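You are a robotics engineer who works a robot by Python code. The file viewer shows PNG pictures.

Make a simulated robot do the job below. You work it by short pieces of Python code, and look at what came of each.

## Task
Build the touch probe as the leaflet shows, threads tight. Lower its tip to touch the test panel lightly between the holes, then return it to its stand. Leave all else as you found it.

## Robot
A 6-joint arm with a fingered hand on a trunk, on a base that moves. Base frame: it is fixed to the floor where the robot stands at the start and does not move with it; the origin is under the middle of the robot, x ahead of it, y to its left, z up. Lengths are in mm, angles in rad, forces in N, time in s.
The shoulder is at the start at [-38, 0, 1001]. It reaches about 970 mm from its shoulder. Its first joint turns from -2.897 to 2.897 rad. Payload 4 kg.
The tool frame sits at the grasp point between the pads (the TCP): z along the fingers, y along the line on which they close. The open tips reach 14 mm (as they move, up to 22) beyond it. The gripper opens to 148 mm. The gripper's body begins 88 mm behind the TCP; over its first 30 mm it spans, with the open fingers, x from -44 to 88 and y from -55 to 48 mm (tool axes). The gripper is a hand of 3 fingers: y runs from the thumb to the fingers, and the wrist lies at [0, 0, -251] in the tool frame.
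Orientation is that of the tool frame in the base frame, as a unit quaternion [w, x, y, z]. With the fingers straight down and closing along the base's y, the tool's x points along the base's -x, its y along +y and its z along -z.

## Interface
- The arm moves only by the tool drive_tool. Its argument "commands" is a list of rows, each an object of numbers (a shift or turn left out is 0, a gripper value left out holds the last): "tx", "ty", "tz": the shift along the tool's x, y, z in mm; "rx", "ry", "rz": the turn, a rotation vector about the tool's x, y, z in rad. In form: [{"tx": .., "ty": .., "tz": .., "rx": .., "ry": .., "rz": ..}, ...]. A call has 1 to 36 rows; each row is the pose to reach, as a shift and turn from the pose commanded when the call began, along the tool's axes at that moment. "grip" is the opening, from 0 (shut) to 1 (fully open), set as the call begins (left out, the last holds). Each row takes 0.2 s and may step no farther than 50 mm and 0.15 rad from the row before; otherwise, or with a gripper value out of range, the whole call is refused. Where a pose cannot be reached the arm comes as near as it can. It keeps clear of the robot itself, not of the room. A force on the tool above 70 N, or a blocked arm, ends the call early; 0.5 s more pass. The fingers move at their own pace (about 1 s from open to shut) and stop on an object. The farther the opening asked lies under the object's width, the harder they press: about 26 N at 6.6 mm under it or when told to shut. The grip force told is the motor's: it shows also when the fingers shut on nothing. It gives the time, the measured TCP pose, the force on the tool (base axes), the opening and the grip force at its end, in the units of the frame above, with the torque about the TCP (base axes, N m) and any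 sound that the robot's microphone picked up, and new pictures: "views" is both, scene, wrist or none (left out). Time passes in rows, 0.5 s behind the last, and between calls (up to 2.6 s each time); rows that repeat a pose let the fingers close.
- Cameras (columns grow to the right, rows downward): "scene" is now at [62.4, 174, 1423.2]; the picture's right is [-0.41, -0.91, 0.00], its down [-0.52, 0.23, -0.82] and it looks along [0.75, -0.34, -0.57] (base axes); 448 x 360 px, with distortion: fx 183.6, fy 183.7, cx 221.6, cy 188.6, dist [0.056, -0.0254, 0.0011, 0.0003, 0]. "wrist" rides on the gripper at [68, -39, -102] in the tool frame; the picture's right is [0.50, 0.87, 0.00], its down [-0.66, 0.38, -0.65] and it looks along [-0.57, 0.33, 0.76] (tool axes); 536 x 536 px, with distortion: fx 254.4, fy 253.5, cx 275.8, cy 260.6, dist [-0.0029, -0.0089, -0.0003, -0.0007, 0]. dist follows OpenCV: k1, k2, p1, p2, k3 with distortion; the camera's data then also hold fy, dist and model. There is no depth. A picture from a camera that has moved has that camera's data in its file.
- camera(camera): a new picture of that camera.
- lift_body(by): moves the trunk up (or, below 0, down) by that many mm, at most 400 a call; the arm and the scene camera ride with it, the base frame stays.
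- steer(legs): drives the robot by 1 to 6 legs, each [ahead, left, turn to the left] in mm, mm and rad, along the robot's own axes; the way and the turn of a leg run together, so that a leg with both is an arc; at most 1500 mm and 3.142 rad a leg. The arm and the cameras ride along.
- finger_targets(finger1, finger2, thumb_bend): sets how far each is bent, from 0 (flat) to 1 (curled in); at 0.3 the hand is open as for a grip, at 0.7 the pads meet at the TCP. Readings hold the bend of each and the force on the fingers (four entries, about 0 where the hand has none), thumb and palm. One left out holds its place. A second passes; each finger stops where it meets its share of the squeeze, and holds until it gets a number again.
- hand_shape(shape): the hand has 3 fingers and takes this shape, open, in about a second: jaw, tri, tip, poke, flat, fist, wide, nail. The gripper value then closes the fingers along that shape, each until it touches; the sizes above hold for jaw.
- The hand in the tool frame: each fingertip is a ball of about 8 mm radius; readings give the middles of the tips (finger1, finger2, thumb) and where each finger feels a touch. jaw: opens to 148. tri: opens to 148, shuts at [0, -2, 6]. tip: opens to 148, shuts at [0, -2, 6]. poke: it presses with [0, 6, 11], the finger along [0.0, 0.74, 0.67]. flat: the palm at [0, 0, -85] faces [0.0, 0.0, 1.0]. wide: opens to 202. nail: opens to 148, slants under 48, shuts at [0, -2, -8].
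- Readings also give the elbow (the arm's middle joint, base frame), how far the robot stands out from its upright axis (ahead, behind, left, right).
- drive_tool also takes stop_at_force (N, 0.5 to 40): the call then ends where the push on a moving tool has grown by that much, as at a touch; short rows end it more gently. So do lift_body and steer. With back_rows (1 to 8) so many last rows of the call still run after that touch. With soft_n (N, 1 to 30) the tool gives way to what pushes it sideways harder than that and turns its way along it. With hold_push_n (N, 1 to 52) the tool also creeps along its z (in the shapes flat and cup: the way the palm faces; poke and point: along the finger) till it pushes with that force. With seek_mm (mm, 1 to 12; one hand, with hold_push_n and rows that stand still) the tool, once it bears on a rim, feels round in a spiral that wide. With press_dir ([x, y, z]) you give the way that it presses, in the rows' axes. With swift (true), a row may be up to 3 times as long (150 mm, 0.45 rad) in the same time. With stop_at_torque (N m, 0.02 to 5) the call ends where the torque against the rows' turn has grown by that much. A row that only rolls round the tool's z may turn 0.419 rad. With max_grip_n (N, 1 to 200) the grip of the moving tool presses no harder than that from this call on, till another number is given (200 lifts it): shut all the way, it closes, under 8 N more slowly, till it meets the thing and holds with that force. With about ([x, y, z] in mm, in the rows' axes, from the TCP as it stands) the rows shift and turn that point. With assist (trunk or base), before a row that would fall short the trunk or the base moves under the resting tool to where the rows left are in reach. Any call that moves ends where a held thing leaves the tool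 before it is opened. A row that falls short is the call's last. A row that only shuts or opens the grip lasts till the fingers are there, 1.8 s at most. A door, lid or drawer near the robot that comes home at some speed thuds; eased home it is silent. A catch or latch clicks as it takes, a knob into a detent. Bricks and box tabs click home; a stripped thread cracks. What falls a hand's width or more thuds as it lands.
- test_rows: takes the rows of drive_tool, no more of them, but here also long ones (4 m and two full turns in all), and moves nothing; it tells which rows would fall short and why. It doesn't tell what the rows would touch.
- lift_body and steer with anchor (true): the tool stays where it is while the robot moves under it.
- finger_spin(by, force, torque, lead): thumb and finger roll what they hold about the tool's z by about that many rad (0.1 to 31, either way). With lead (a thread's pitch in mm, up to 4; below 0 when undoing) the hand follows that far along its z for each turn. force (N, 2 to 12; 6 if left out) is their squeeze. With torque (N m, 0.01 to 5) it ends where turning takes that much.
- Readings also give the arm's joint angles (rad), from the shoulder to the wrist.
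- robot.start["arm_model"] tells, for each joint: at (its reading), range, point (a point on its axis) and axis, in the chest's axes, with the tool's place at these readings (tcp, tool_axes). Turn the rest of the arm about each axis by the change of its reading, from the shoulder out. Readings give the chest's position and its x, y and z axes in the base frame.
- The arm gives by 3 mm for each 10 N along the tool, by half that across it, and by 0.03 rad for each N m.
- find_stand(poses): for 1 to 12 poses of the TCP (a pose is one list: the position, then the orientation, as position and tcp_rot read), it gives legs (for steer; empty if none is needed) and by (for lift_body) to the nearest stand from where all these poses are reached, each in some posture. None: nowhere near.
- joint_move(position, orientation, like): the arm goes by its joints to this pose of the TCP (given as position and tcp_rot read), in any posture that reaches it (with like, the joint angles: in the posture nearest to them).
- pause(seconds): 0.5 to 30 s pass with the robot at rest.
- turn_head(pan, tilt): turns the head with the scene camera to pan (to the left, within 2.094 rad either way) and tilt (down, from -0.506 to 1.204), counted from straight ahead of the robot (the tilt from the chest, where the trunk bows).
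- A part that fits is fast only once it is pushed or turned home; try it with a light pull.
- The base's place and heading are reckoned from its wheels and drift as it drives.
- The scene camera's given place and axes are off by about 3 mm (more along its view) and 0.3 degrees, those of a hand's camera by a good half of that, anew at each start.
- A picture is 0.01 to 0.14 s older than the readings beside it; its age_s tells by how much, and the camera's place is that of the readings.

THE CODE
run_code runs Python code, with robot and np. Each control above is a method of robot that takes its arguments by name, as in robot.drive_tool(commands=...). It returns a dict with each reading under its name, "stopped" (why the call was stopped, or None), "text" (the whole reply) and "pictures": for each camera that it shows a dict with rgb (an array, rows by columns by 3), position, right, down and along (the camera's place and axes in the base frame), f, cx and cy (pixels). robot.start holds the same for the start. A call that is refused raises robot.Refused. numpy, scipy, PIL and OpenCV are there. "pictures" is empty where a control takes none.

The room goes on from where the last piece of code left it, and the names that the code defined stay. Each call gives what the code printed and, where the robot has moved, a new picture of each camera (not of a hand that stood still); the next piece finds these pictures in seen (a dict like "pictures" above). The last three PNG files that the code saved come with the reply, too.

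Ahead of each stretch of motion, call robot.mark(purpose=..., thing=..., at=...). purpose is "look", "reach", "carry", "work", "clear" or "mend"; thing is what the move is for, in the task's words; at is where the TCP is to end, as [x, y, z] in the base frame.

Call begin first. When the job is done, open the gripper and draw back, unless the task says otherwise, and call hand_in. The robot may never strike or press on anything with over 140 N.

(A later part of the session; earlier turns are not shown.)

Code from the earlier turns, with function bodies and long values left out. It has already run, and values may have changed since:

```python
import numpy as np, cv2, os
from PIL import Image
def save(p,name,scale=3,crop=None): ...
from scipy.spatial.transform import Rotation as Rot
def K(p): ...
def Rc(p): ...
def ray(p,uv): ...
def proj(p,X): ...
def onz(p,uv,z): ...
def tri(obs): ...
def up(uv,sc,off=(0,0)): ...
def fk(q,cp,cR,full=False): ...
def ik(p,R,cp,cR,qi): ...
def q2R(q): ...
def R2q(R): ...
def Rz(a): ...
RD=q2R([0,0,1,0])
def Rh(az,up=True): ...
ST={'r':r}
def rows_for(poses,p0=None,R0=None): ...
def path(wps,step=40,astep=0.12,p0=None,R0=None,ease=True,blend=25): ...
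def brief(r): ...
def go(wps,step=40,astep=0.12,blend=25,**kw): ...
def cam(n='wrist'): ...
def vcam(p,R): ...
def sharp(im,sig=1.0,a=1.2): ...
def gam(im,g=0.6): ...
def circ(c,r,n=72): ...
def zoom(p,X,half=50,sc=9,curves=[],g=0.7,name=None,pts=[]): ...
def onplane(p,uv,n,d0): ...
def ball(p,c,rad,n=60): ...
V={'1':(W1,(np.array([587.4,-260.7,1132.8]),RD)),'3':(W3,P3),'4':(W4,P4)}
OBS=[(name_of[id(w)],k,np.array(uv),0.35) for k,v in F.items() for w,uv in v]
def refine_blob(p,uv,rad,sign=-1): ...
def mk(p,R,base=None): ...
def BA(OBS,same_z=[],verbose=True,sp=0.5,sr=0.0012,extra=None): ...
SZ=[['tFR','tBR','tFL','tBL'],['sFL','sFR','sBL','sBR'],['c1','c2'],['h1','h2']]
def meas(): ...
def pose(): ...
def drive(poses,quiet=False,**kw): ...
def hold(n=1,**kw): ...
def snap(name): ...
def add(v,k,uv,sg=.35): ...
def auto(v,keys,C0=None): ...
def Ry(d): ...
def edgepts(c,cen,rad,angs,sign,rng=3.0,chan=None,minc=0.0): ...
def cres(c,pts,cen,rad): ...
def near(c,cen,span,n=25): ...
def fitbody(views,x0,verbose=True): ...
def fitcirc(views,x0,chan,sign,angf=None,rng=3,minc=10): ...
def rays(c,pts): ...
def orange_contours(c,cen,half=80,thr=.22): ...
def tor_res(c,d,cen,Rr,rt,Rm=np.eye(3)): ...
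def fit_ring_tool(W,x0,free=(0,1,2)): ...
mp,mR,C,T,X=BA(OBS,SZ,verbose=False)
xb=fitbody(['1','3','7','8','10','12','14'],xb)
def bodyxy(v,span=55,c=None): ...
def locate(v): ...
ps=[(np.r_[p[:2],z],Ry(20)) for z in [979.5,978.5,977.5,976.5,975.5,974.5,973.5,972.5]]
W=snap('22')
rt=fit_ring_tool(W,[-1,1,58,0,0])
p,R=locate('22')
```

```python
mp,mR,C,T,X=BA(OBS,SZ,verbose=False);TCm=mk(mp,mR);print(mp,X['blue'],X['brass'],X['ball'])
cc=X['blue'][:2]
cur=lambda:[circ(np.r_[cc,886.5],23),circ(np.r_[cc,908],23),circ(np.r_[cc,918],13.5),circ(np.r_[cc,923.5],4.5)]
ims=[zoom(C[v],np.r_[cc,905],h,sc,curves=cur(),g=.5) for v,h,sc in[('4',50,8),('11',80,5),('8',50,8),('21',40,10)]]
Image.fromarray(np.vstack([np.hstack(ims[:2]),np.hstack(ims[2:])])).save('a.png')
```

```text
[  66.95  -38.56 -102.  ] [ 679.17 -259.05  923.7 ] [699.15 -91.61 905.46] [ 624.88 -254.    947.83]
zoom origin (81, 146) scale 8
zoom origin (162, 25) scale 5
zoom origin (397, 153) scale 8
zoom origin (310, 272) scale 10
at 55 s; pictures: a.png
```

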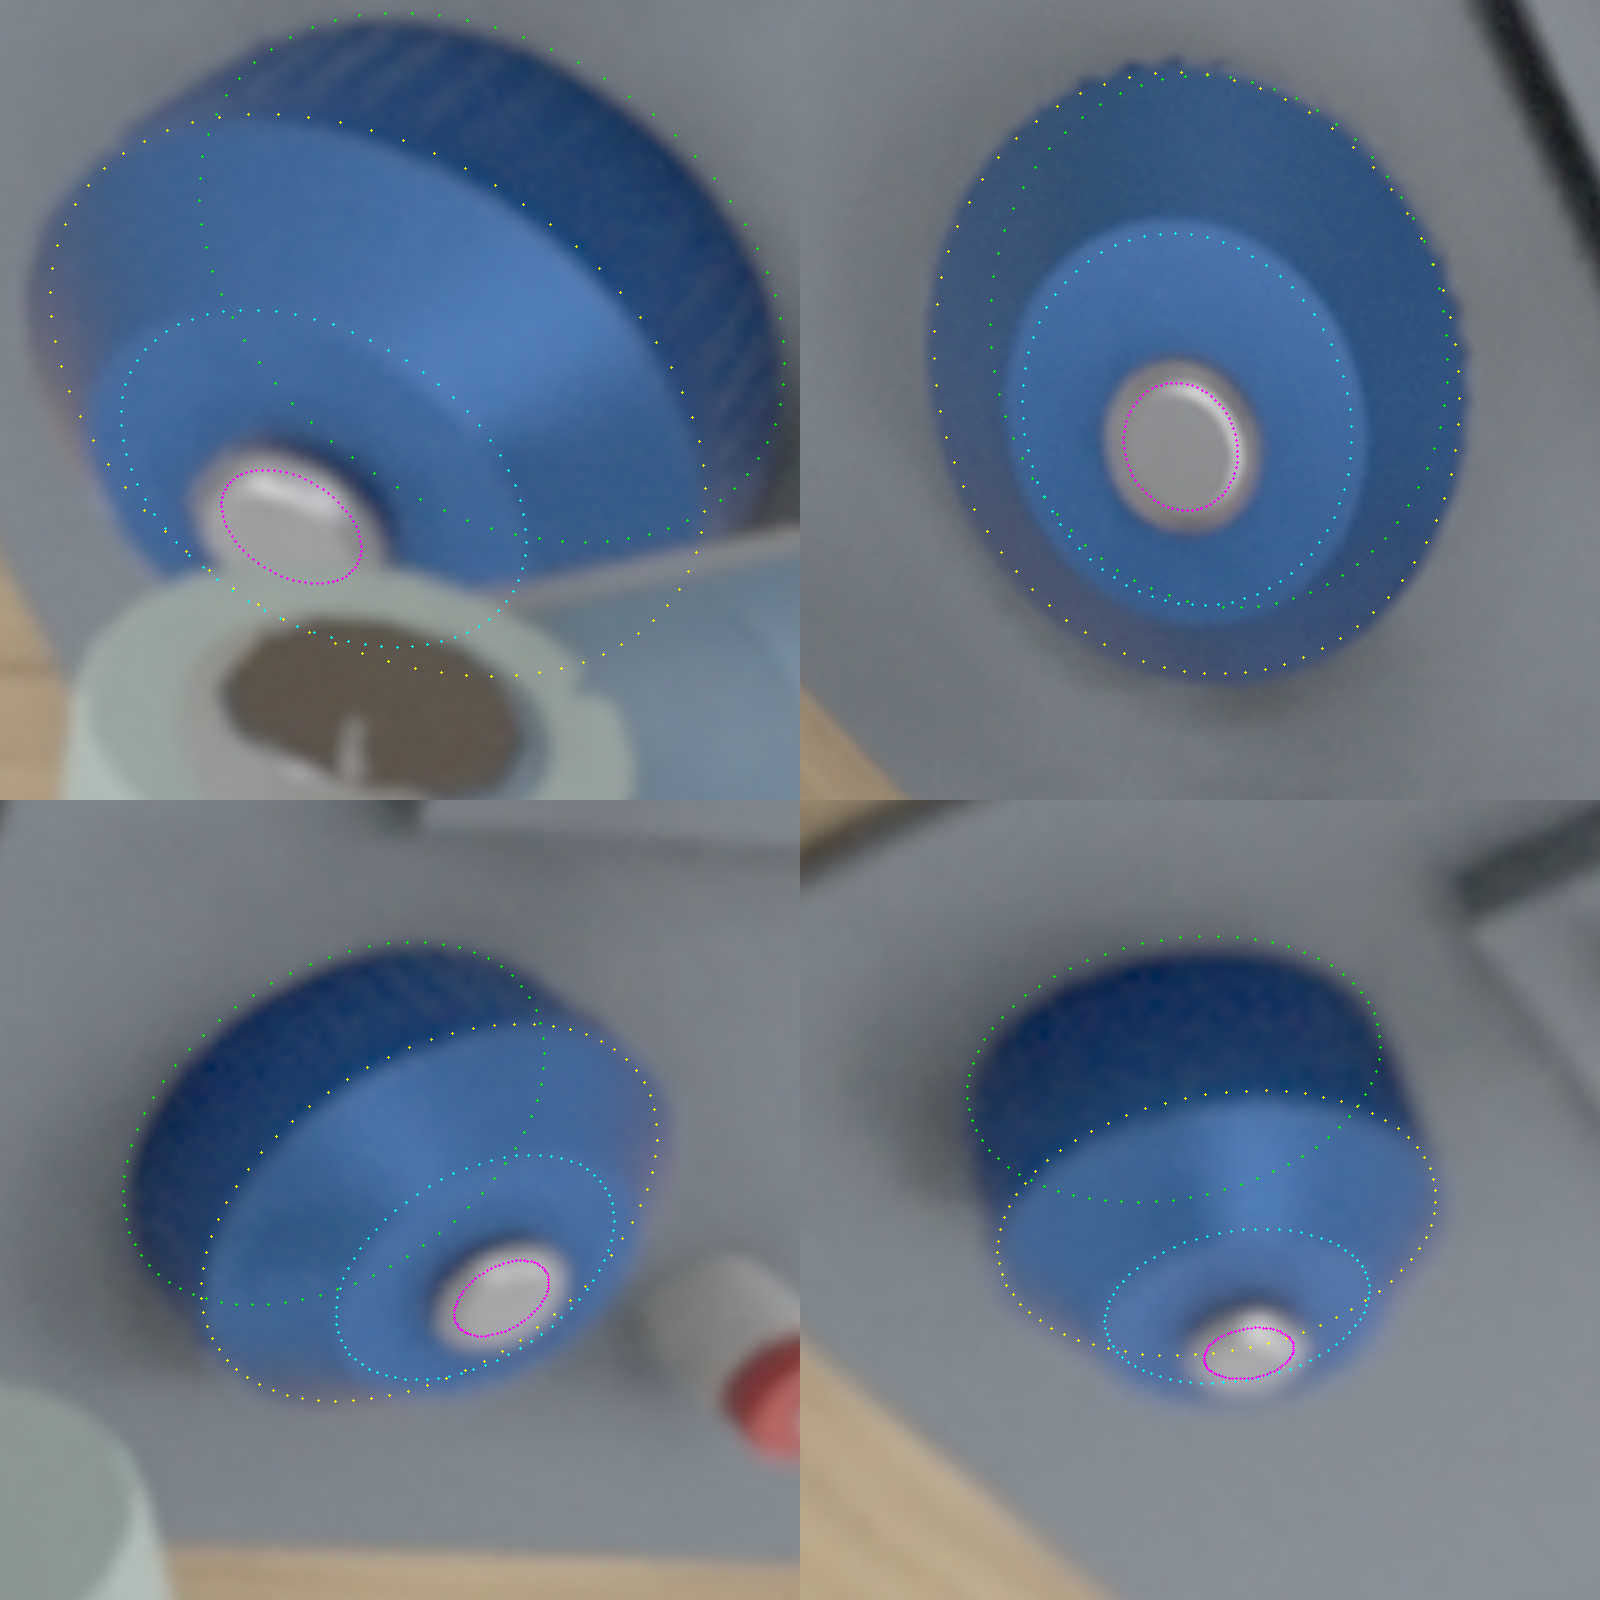

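```python
robot.mark(purpose='reach',thing='blue cap',at=[679.2,-259.1,909])
ST['cmd']=(np.array([648.9,-423.8,1024.6]),Ry(20))
ps=path([([677,-275,1025],Ry(-30)),([679.2,-259.1,1000],Ry(-35)),([679.2,-259.1,945],Ry(-35))],step=35,blend=18)
ps+=[(np.array([679.2,-259.1,z]),Ry(-35)) for z in(938,935)]
r=drive(ps,grip=0.43,views='wrist')
W=snap('23');save(W,'b.png',2)
zoom(W,(276,215),70,9,name='a.png',g=.6,curves=[circ(np.r_[cc,910],23.2),circ(np.r_[cc,919.5],14.5)]);
```

```text
t 58.1 pos [677.4, -257.9, 934.6] rot [0.0, 0.299, 0.954, 0.001] F [-0.2, -0.2, -0.4] M [-0.02, 0.01, -0.01] w 63.8 gf 0.0 stopped None
   ff [0.0, 0.0, 0.1, 0.0, 0.0, 0.1] tips [[35.7, 19.7, 5.4], [-33.8, 19.9, 5.8], [-0.2, -39.8, 6.1]] q [-0.023, 0.443, 0.0, 1.312, -0.002, 1.189, -0.941]
   > joints allow a turn about the tool's z of: [3.84, -1.92]
   meas-cmd [-1.8  1.2 -0.4] [ 1.91 -0.6   3.42]
zoom origin (206, 145) scale 9
at 58 s; pictures: scene, wrist, b.png, a.png
```

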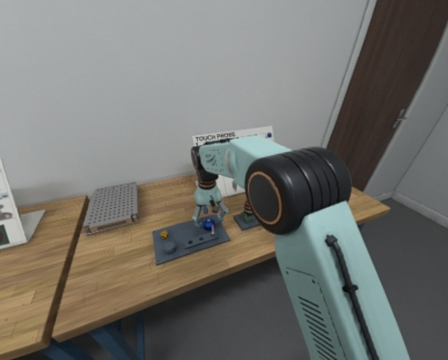

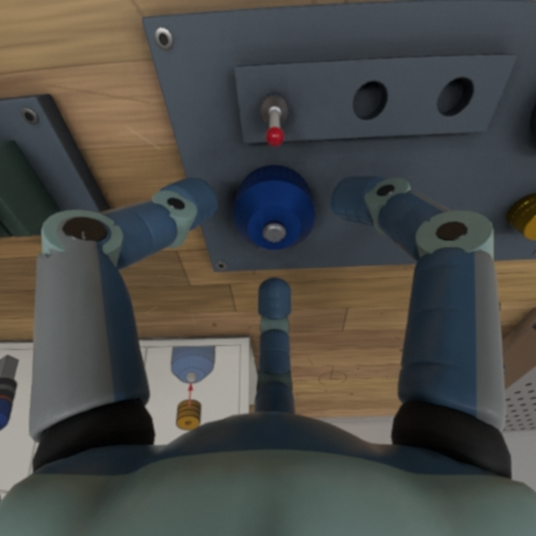

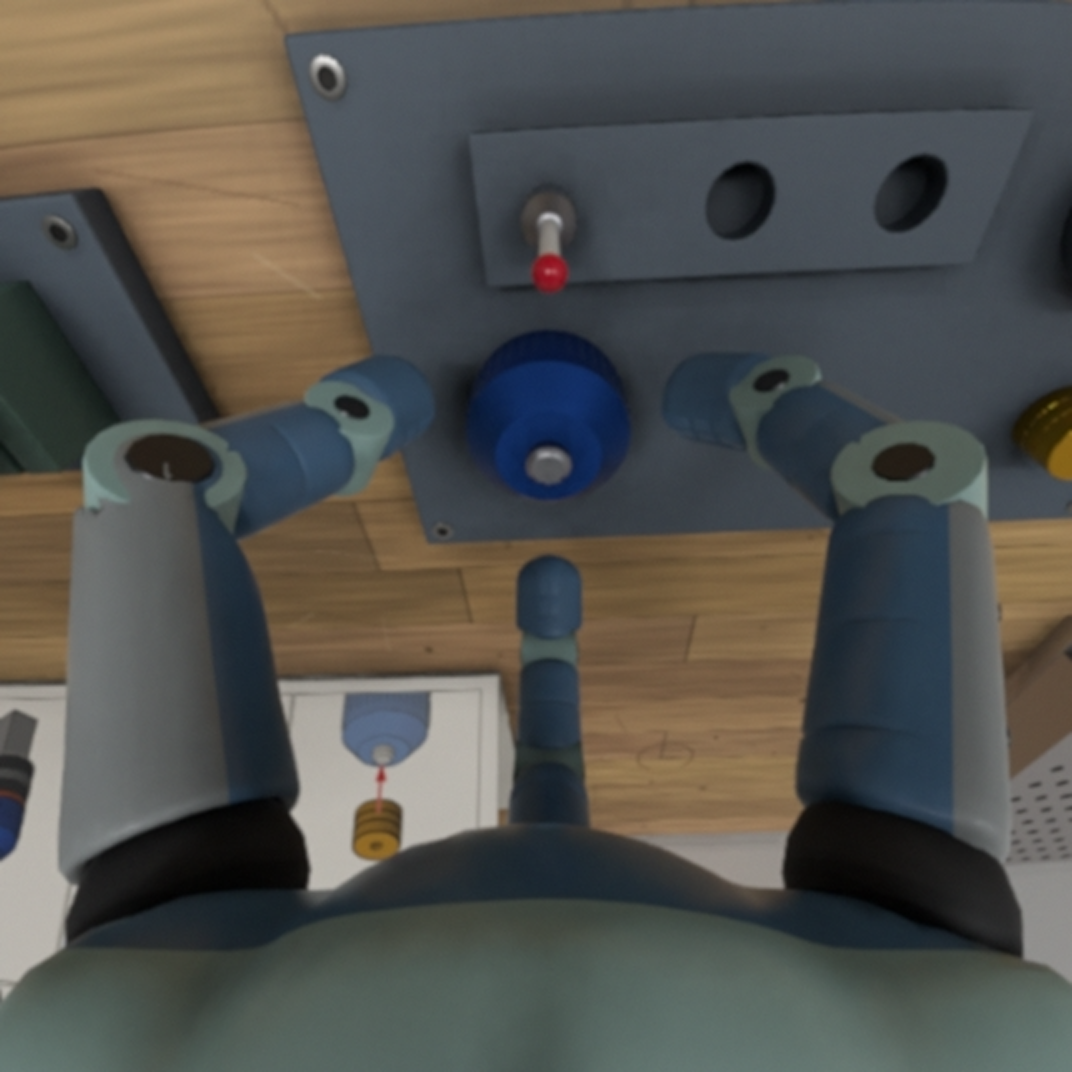

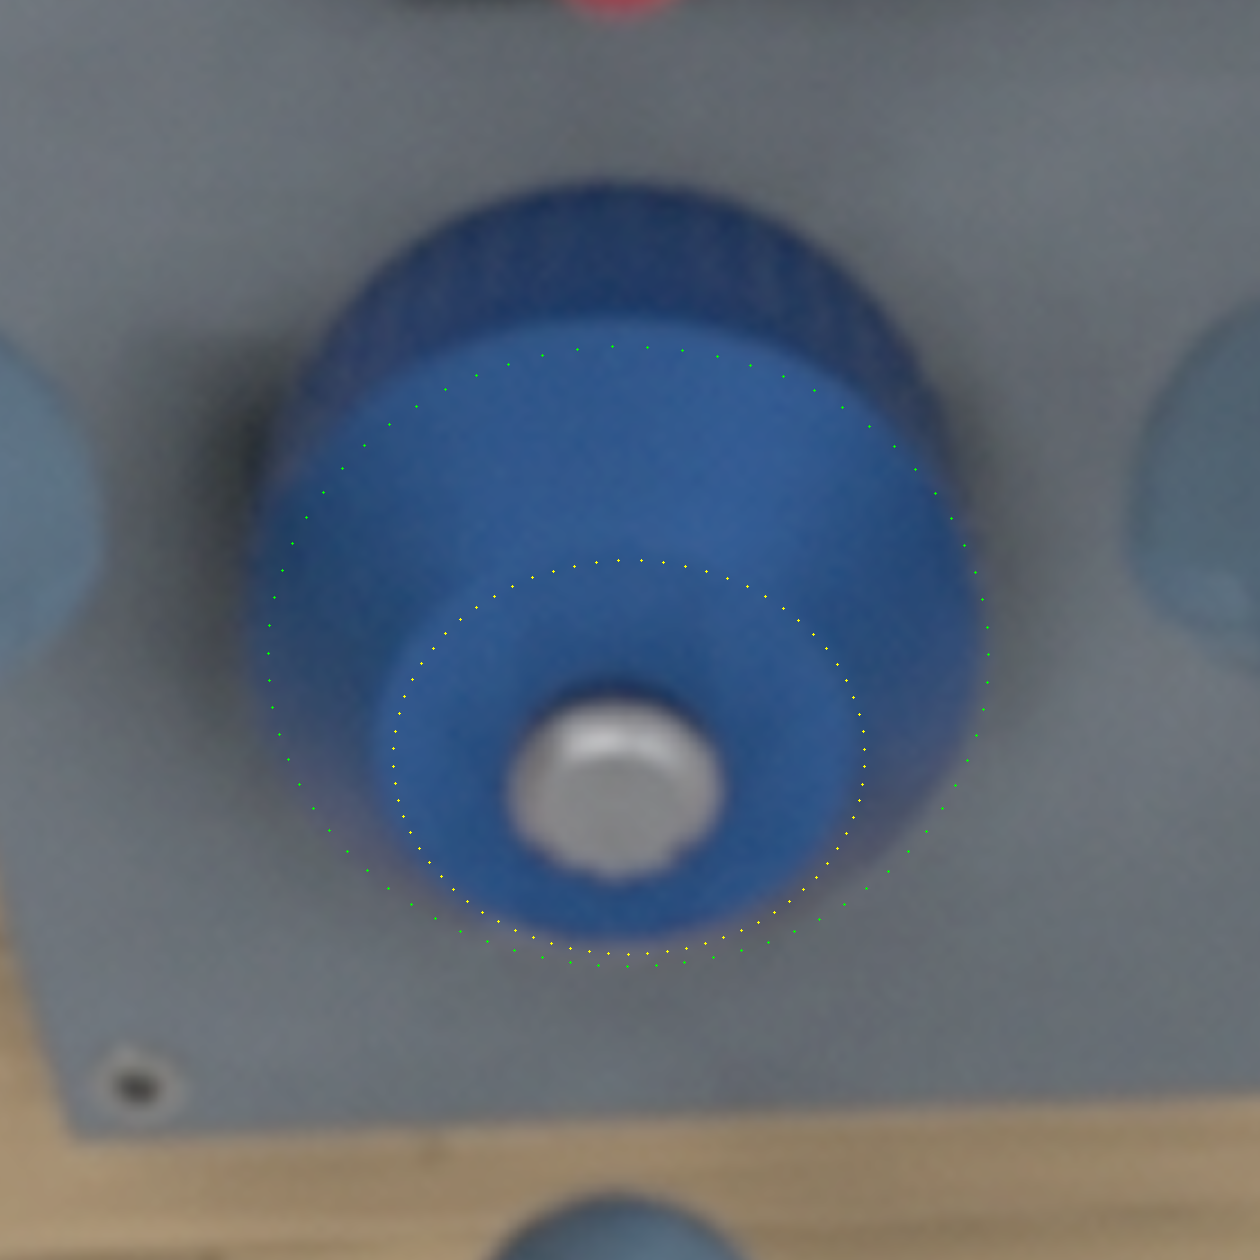

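```python
auto('23',['tFR','tBR']);add('23','blue',up((616,808),9,(206,145)),.5);add('23','ball',up((549,272),2));add('23','h2',up((741,200),2),.5);add('23','h1',up((911,193),2),.5)
mp,mR,C,T,X=BA(OBS,SZ,verbose=False);TCm=mk(mp,mR);print(mp,T['23'][0],X['blue'],X['ball'])
est=0.65*T['23'][0]+0.35*pose()[0];ST['cmd']=(est,Ry(-35))
g=np.r_[X['blue'][:2]+[-0.7,0],909]
r=go([(g,Ry(-35))],step=12,stop_at_force=5)
if not r['stopped']:
    r=hold(1,grip=0,max_grip_n=16,views='wrist')
W=snap('24');zoom(W,(276,240),70,9,name='a.png',g=.6);
```

```text
23 tFR [161.98  37.28] [-2.79 -3.14]
23 tBR [220.75 265.46] [-0.24  0.57]
[  66.95  -38.5  -102.01] [ 678.74 -258.3   933.71] [ 679.16 -258.78  924.08] [ 624.82 -253.82  948.  ]
t 59.7 pos [678.0, -257.5, 908.6] rot [0.0, 0.299, 0.954, 0.001] F [0.7, -0.5, 0.1] M [-0.01, 0.02, 0.0] w 63.8 gf 0.1 stopped None
   ff [0.1, 0.1, 0.0, 0.0, 0.1, 0.1] tips [[35.7, 19.7, 5.4], [-33.8, 19.9, 5.8], [-0.2, -39.8, 6.1]] q [-0.024, 0.466, 0.0, 1.347, -0.002, 1.129, -0.939]
   > joints allow a turn about the tool's z of: [3.84, -1.92]
   meas-cmd [-0.46  1.28 -0.4 ] [ 1.91 -0.6   3.42]
t 61.0 pos [678.1, -257.1, 908.5] rot [0.0, 0.299, 0.954, 0.001] F [0.1, -0.4, -0.4] M [0.02, 0.0, -0.02] w 41.7 gf 16.0 stopped None
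   ff [7.7, 7.8, 0.0, 0.0, 8.0, 0.0] tips [[24.0, 14.4, 6.2], [-25.7, 14.8, 6.3], [-1.0, -28.4, 5.8]] q [-0.024, 0.466, 0.0, 1.347, -0.002, 1.129, -0.939]
   > mean force: [0.18, 0.04, -0.23]
   > touch: [[18.9, 10.4, 5.6], [-21.1, 12.3, 6.6], [-0.7, -23.1, 5.2]]
   > joints allow a turn about the tool's z of: [3.84, -1.92]
   meas-cmd [-0.36  1.68 -0.5 ] [ 1.91 -0.6   3.42]
zoom origin (206, 170) scale 9
at 61 s; pictures: scene, wrist, a.png
```

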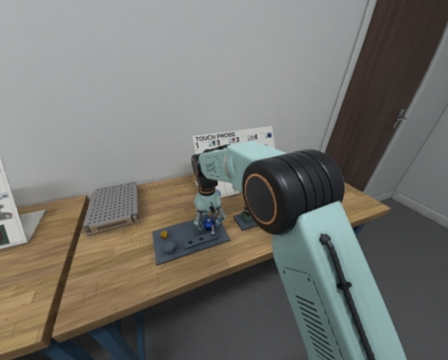

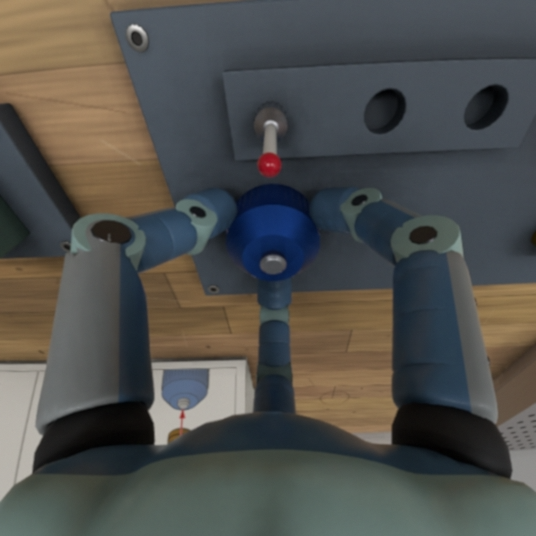

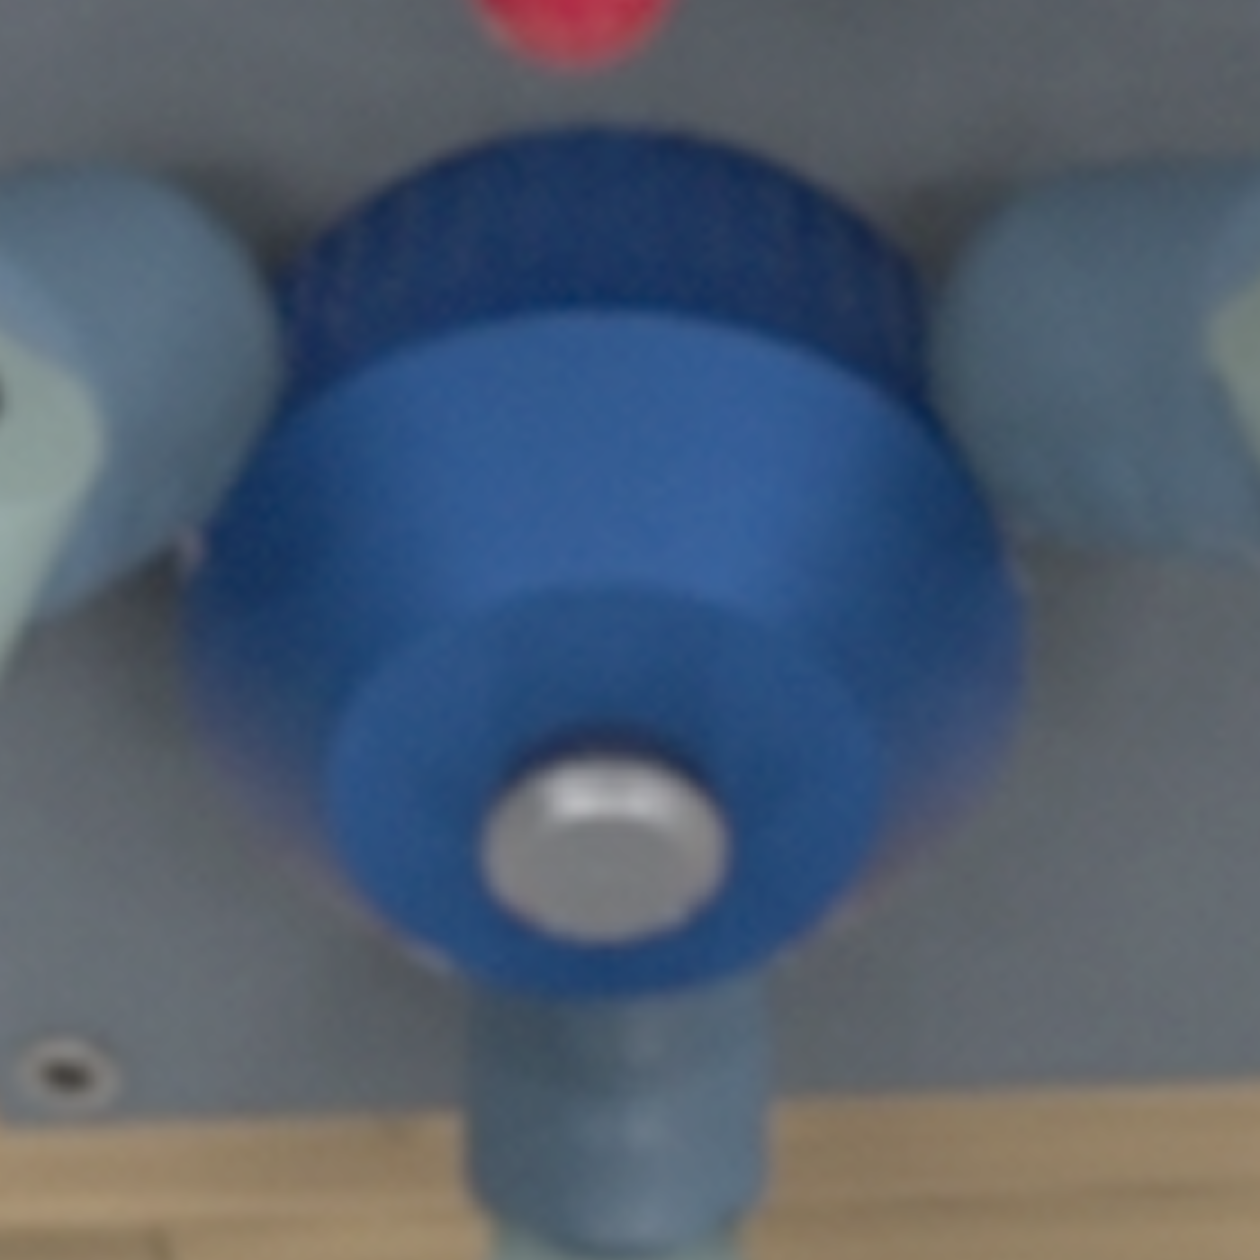

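```python
auto('24',['tBR']);add('24','tFR',refine_blob(V['24'][0],(137,38),6),.6);add('24','ball',(268.8,164.3),.5);add('24','h2',(384.5,110.5),.6);add('24','h1',(486,106.5),.6)
p,R=locate('24');print('cap stub in tool if unmoved',R.T@(X['blue']-p))
o24=(206,170)
zs=p[2]-X['blue'][2]
print('stub by ray',onz(TCm,up((604,872),9,o24),zs))
for uv,z,rr in[((607,310),p[2]-910,23.2),((607,125),p[2]-887.5,23.2)]:
    e=onz(TCm,up(uv,9,o24),z);print(z,e-rr*np.array([.866,-.5,0]))
robot.mark(purpose='carry',thing='blue cap',at=[649.6,-420.1,992])
ST['cmd']=(0.7*p+0.3*pose()[0],Ry(-35));p=pose()[0]
ps=[(p+[0,0,dz],Ry(-35)) for dz in(5,18)]
ps+=path([(p+[0,0,75],Ry(-35)),([660,-350,1050],Ry(15)),([649.6,-420.1,1050],Ry(52)),([649.6,-420.1,1025],Ry(52))],step=35,astep=.14,blend=18,p0=ps[-1][0],R0=Ry(-35))
ps+=[(np.array([649.6,-420.1,z]),Ry(52)) for z in(1018,1014,1012)]
print(len(ps),robot.test_rows(commands=rows_for(ps))['text'])
r=drive(ps,views='wrist')
W=snap('25');save(W,'b.png',2);zoom(W,(276,220),80,8,name='a.png',g=.55);
```

```text
24 tBR [212.98 289.21] [-2.08  1.59]
located 24 [ 679.   -256.84  908.73] cost 4.887114962223761
cap stub in tool if unmoved [ -1.24  -1.45 -15.36]
stub by ray [ -1.89   0.1  -15.35]
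-1.2688961431371126 [-0.74 -0.32 -1.27]
21.231103856862887 [-1.27 -0.14 21.23]
19 every row is in reach
fingertips at the last pose, as now bent (base frame): [[624.0, -430.0, 1006.0], [653.0, -390.0, 1006.0], [672.0, -438.0, 1006.0]]
t 65.1 pos [647.9, -419.7, 1011.0] rot [0.003, -0.437, 0.899, -0.001] F [-0.5, -0.7, -0.4] M [-0.01, -0.02, 0.01] w 41.6 gf 15.6 stopped None
   ff [13.9, 13.8, 0.0, 0.1, 14.4, 0.1] tips [[24.0, 14.4, 6.2], [-25.1, 14.4, 4.8], [-0.1, -28.1, 4.9]] q [0.29, 0.37, 0.0, 1.22, 0.059, 1.356, -2.773]
   > touch: [[18.5, 10.9, 5.0], [-21.6, 12.7, 4.9], [-0.3, -23.3, 4.4]]
   > joints allow a turn about the tool's z of: [5.76, -0.175]
   meas-cmd [-1.7  0.4 -1. ] [ 0.83 -6.27 -2.65]
zoom origin (196, 140) scale 8
at 65 s; pictures: scene, wrist, b.png, a.png
```

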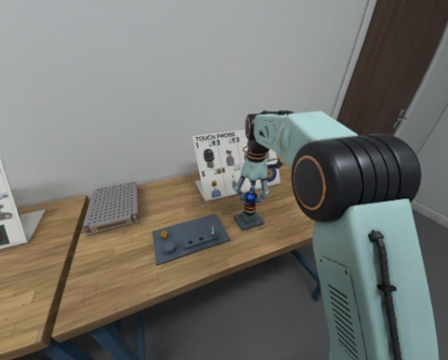

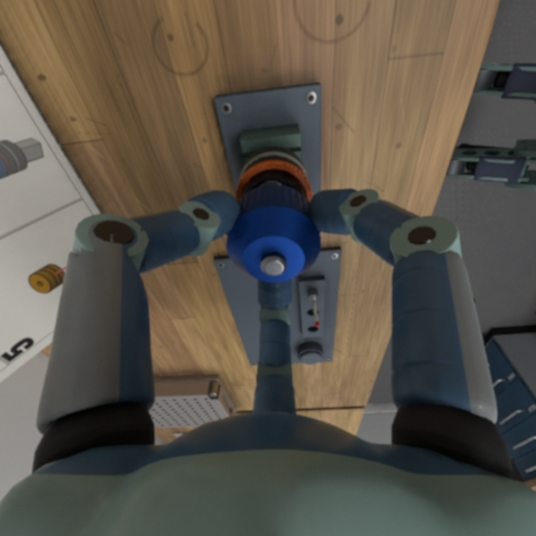

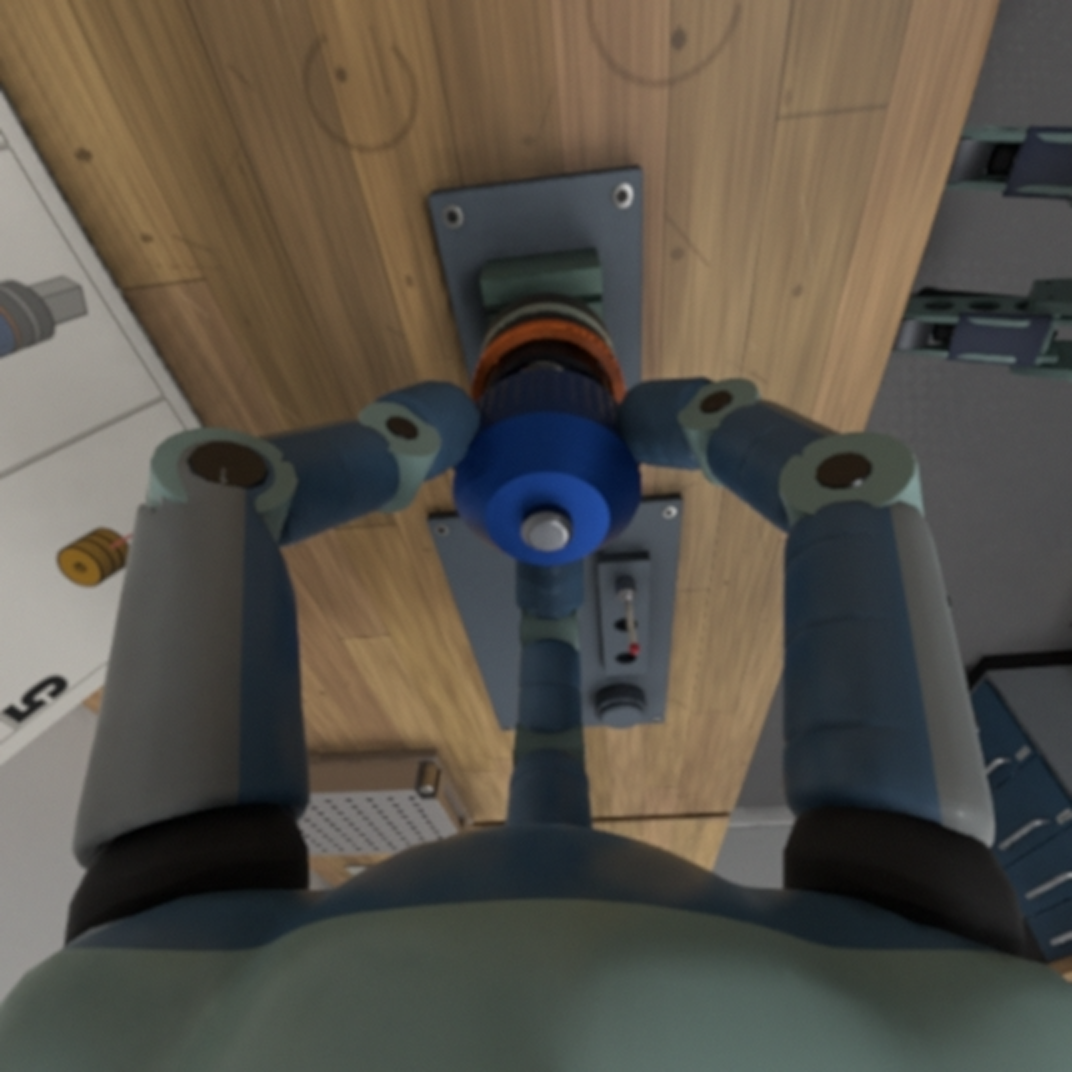

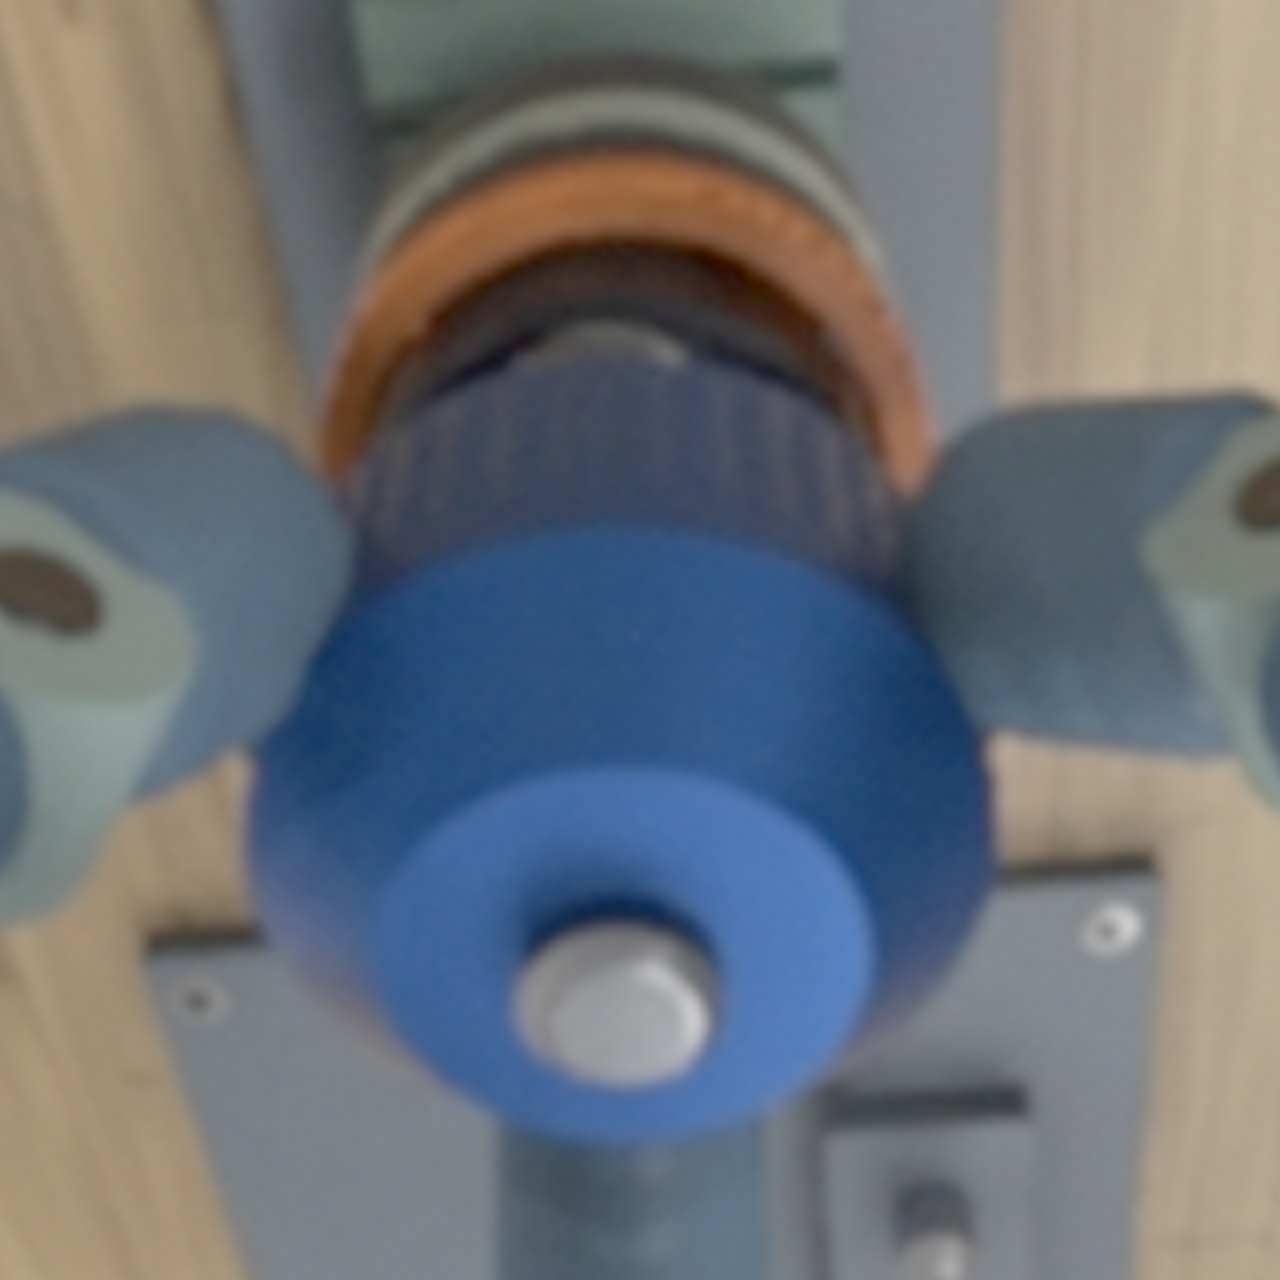

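```python
auto('25',['sFR','sBR']);o25=(196,140)
add('25','tFR',up((1109,931),8,o25));add('25','tBR',up((198,1001),8,o25));add('25','ball',up((635,649),2))
OBS[:]=[o_ for o_ in OBS if not(o_[0]=='23' and o_[1]=='tFR')];add('23','tFR',refine_blob(V['23'][0],(163,38),5),.5)
mp,mR,C,T,X=BA(OBS,SZ,verbose=False);TCm=mk(mp,mR)
p,R=T['25'];print(mp,p,Rot.from_matrix(R@Ry(52).T).as_rotvec()*1000)
xb=fitbody(['1','3','7','8','10','12','14'],xb)
print('body',[bodyxy(v) for v in['18','22','25']])
for uv,z,rr in[((622,1020),-15.3,0),((622,527),-1.2,23.2),((622,355),21.3,23.2),((625,765),-10.8,14.8),((622,1142),-10.8,-14.8)]:
    e=onz(TCm,up(uv,8,o25),z)-rr*np.array([.866,-.5,0]);print(z,e,p+R@e)
```

```text
25 sFR [310.23  97.76] [-0.58  1.4 ]
25 sBR [225.53 108.09] [0.02 1.58]
[  67.24  -38.41 -102.03] [ 647.88 -419.61 1011.82] [ 1.85 -6.04 -1.57]
[ 649.16 -419.84   23.34   19.46  975.3   954.28  945.07  965.02] 0.2538551327549083 733
body [array([ 649.2, -419.7]), array([ 648.8, -420.1]), array([ 648.69, -420.27])]
-15.3 [ -1.93   0.72 -15.3 ] [ 648.41 -417.68 1027.12]
-1.2 [-1.11  0.29 -1.2 ] [ 648.32 -418.56 1013.02]
21.3 [-1.25  0.27 21.3 ] [ 648.56 -418.42  990.52]
-10.8 [ -1.79   0.88 -10.8 ] [ 648.23 -417.68 1022.62]
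-10.8 [ -1.96   0.64 -10.8 ] [ 648.52 -417.7  1022.62]
at 65 s; pictures: none, as the robot has not moved
```

```python
ST['cmd']=(p.copy(),Rot.from_rotvec([0,-.002,0]).as_matrix()@Ry(52))
q=p+[0.2,-1.4,0]
ps=[(np.r_[q[:2],z],Ry(52)) for z in [1010,1007,1004,1001,999,998,997,996,995,994,993,992,991,990,989,988]]
r=drive(ps,stop_at_force=5,soft_n=1.5,views='wrist')
W=snap('26');auto('26',['sFR','sBR']);p,R=locate('26');print('body',bodyxy('26'))
zoom(W,(276,220),80,8,name='a.png',g=.55);
```

```text
t 68.4 pos [649.4, -421.5, 993.5] rot [0.003, -0.437, 0.899, -0.001] F [-1.2, 0.4, 1.0] M [-0.02, 0.03, -0.01] w 41.7 gf 16.5 stopped stopped in row 14: the force on the tool changed by as much as was asked; the commanded pose now lies on the row's line, as far along as the tool got
   ff [14.7, 14.4, 0.1, 0.1, 15.1, 0.0] tips [[24.5, 13.2, 6.7], [-25.1, 14.4, 4.8], [-0.1, -28.1, 4.9]] q [0.291, 0.382, 0.0, 1.255, 0.061, 1.311, -2.779]
   > touch: [[18.9, 11.1, 5.6], [-20.8, 12.1, 4.6], [0.2, -23.2, 4.5]]
   > joints allow a turn about the tool's z of: [5.76, -0.175]
   > stopped in row 14: the force on the tool changed by as much as was asked; the commanded pose now lies on the row's line, as far along as the tool got
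   meas-cmd [0. 0. 0.] [0. 0. 0.]
26 sFR [314.59 105.36] [1.3  0.82]
26 sBR [223.47 116.3 ] [1.4  0.98]
located 26 [ 648.73 -421.65  993.63] cost 0.3971457157220373
body [ 649.48 -420.64]
zoom origin (196, 140) scale 8
at 68 s; pictures: scene, wrist, a.png
```

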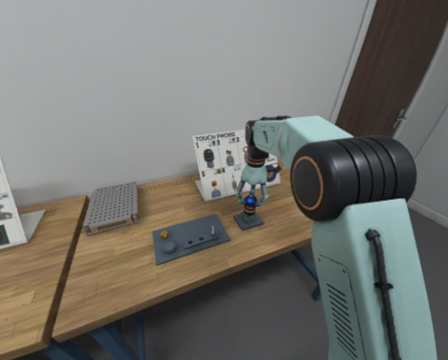

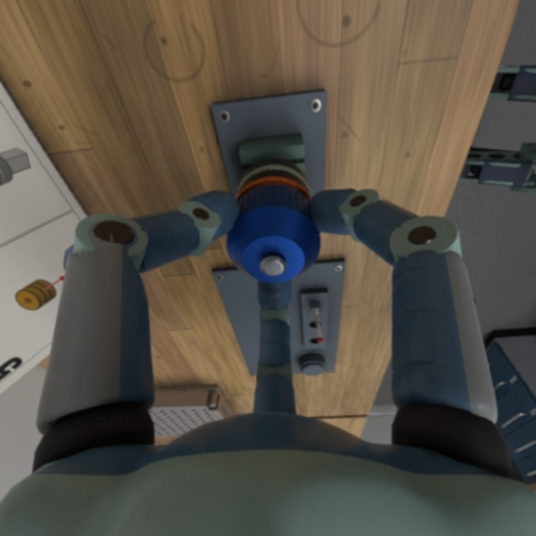

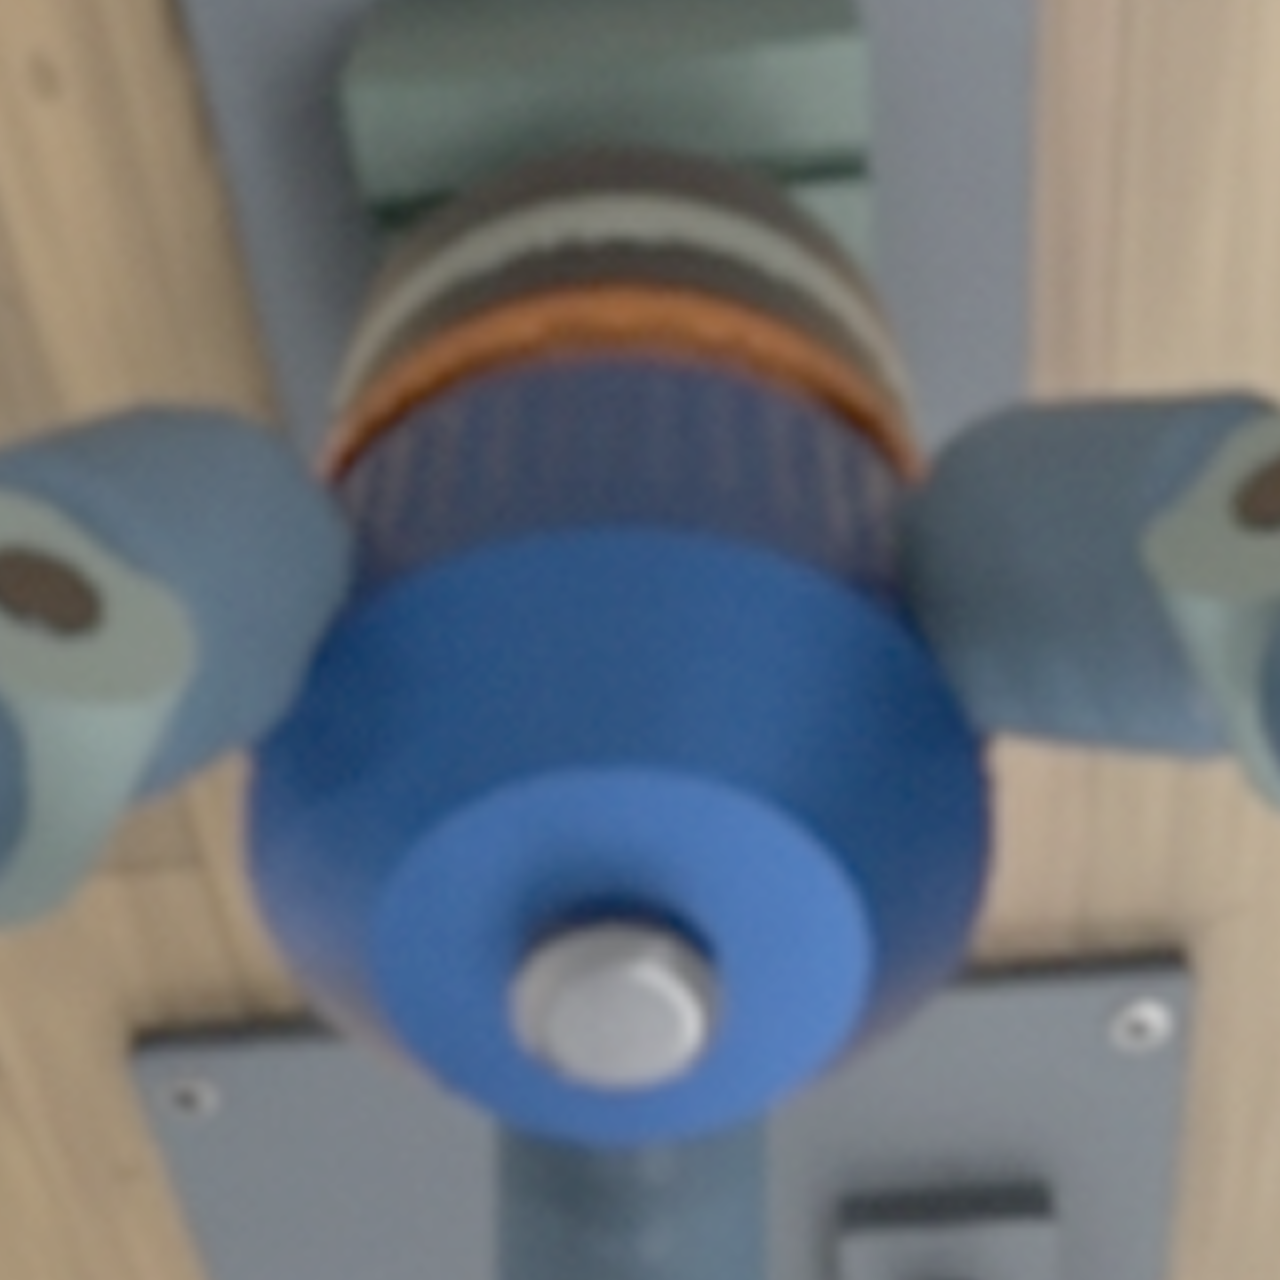

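```python
robot.mark(purpose='work',thing='blue cap',at=[649.2,-421,990])
def turn(total,step=0.3,**kw):
    n=int(np.ceil(abs(total)/step));a=np.linspace(0,total,n+1)[1:]
    p0,R0=pose()
    r=robot.drive_tool(commands=[dict(rz=float(x)) for x in a],**kw);ST['r']=r
    ST['cmd']=meas();brief(r);return r
def yaw_of(R): 
    M=R@RD.T;return np.degrees(np.arctan2(M[1,0],M[0,0]))
try:
    r=turn(5.6,0.28,hold_push_n=5,stop_at_torque=0.25,about=[-0.7,0.1,0],views='wrist')
except robot.Refused as e:
    print('refused',e)
    r=turn(5.6,0.28,hold_push_n=5,stop_at_torque=0.25,views='wrist')
print('yaw',yaw_of(meas()[1]))
W=snap('27');zoom(W,(276,220),80,8,name='a.png',g=.55);
```

```text
t 72.9 pos [649.5, -420.7, 992.6] rot [-0.002, 0.711, -0.703, 0.003] F [1.2, -0.3, 5.1] M [0.04, -0.01, 0.03] w 42.3 gf 15.9 stopped None
   ff [15.5, 15.6, 0.0, 0.0, 15.6, 0.0] tips [[22.6, 13.8, 4.4], [-25.1, 14.4, 4.8], [-0.1, -28.1, 4.9]] q [0.291, 0.384, 0.0, 1.258, 0.059, 1.304, 2.831]
   > touch: [[19.6, 10.9, 5.1], [-21.5, 11.3, 5.6], [0.0, -23.4, 4.5]]
   > joints allow a turn about the tool's z of: [0.175, -5.76]
yaw 90.64802441860186
zoom origin (196, 140) scale 8
at 73 s; pictures: scene, wrist, a.png
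```

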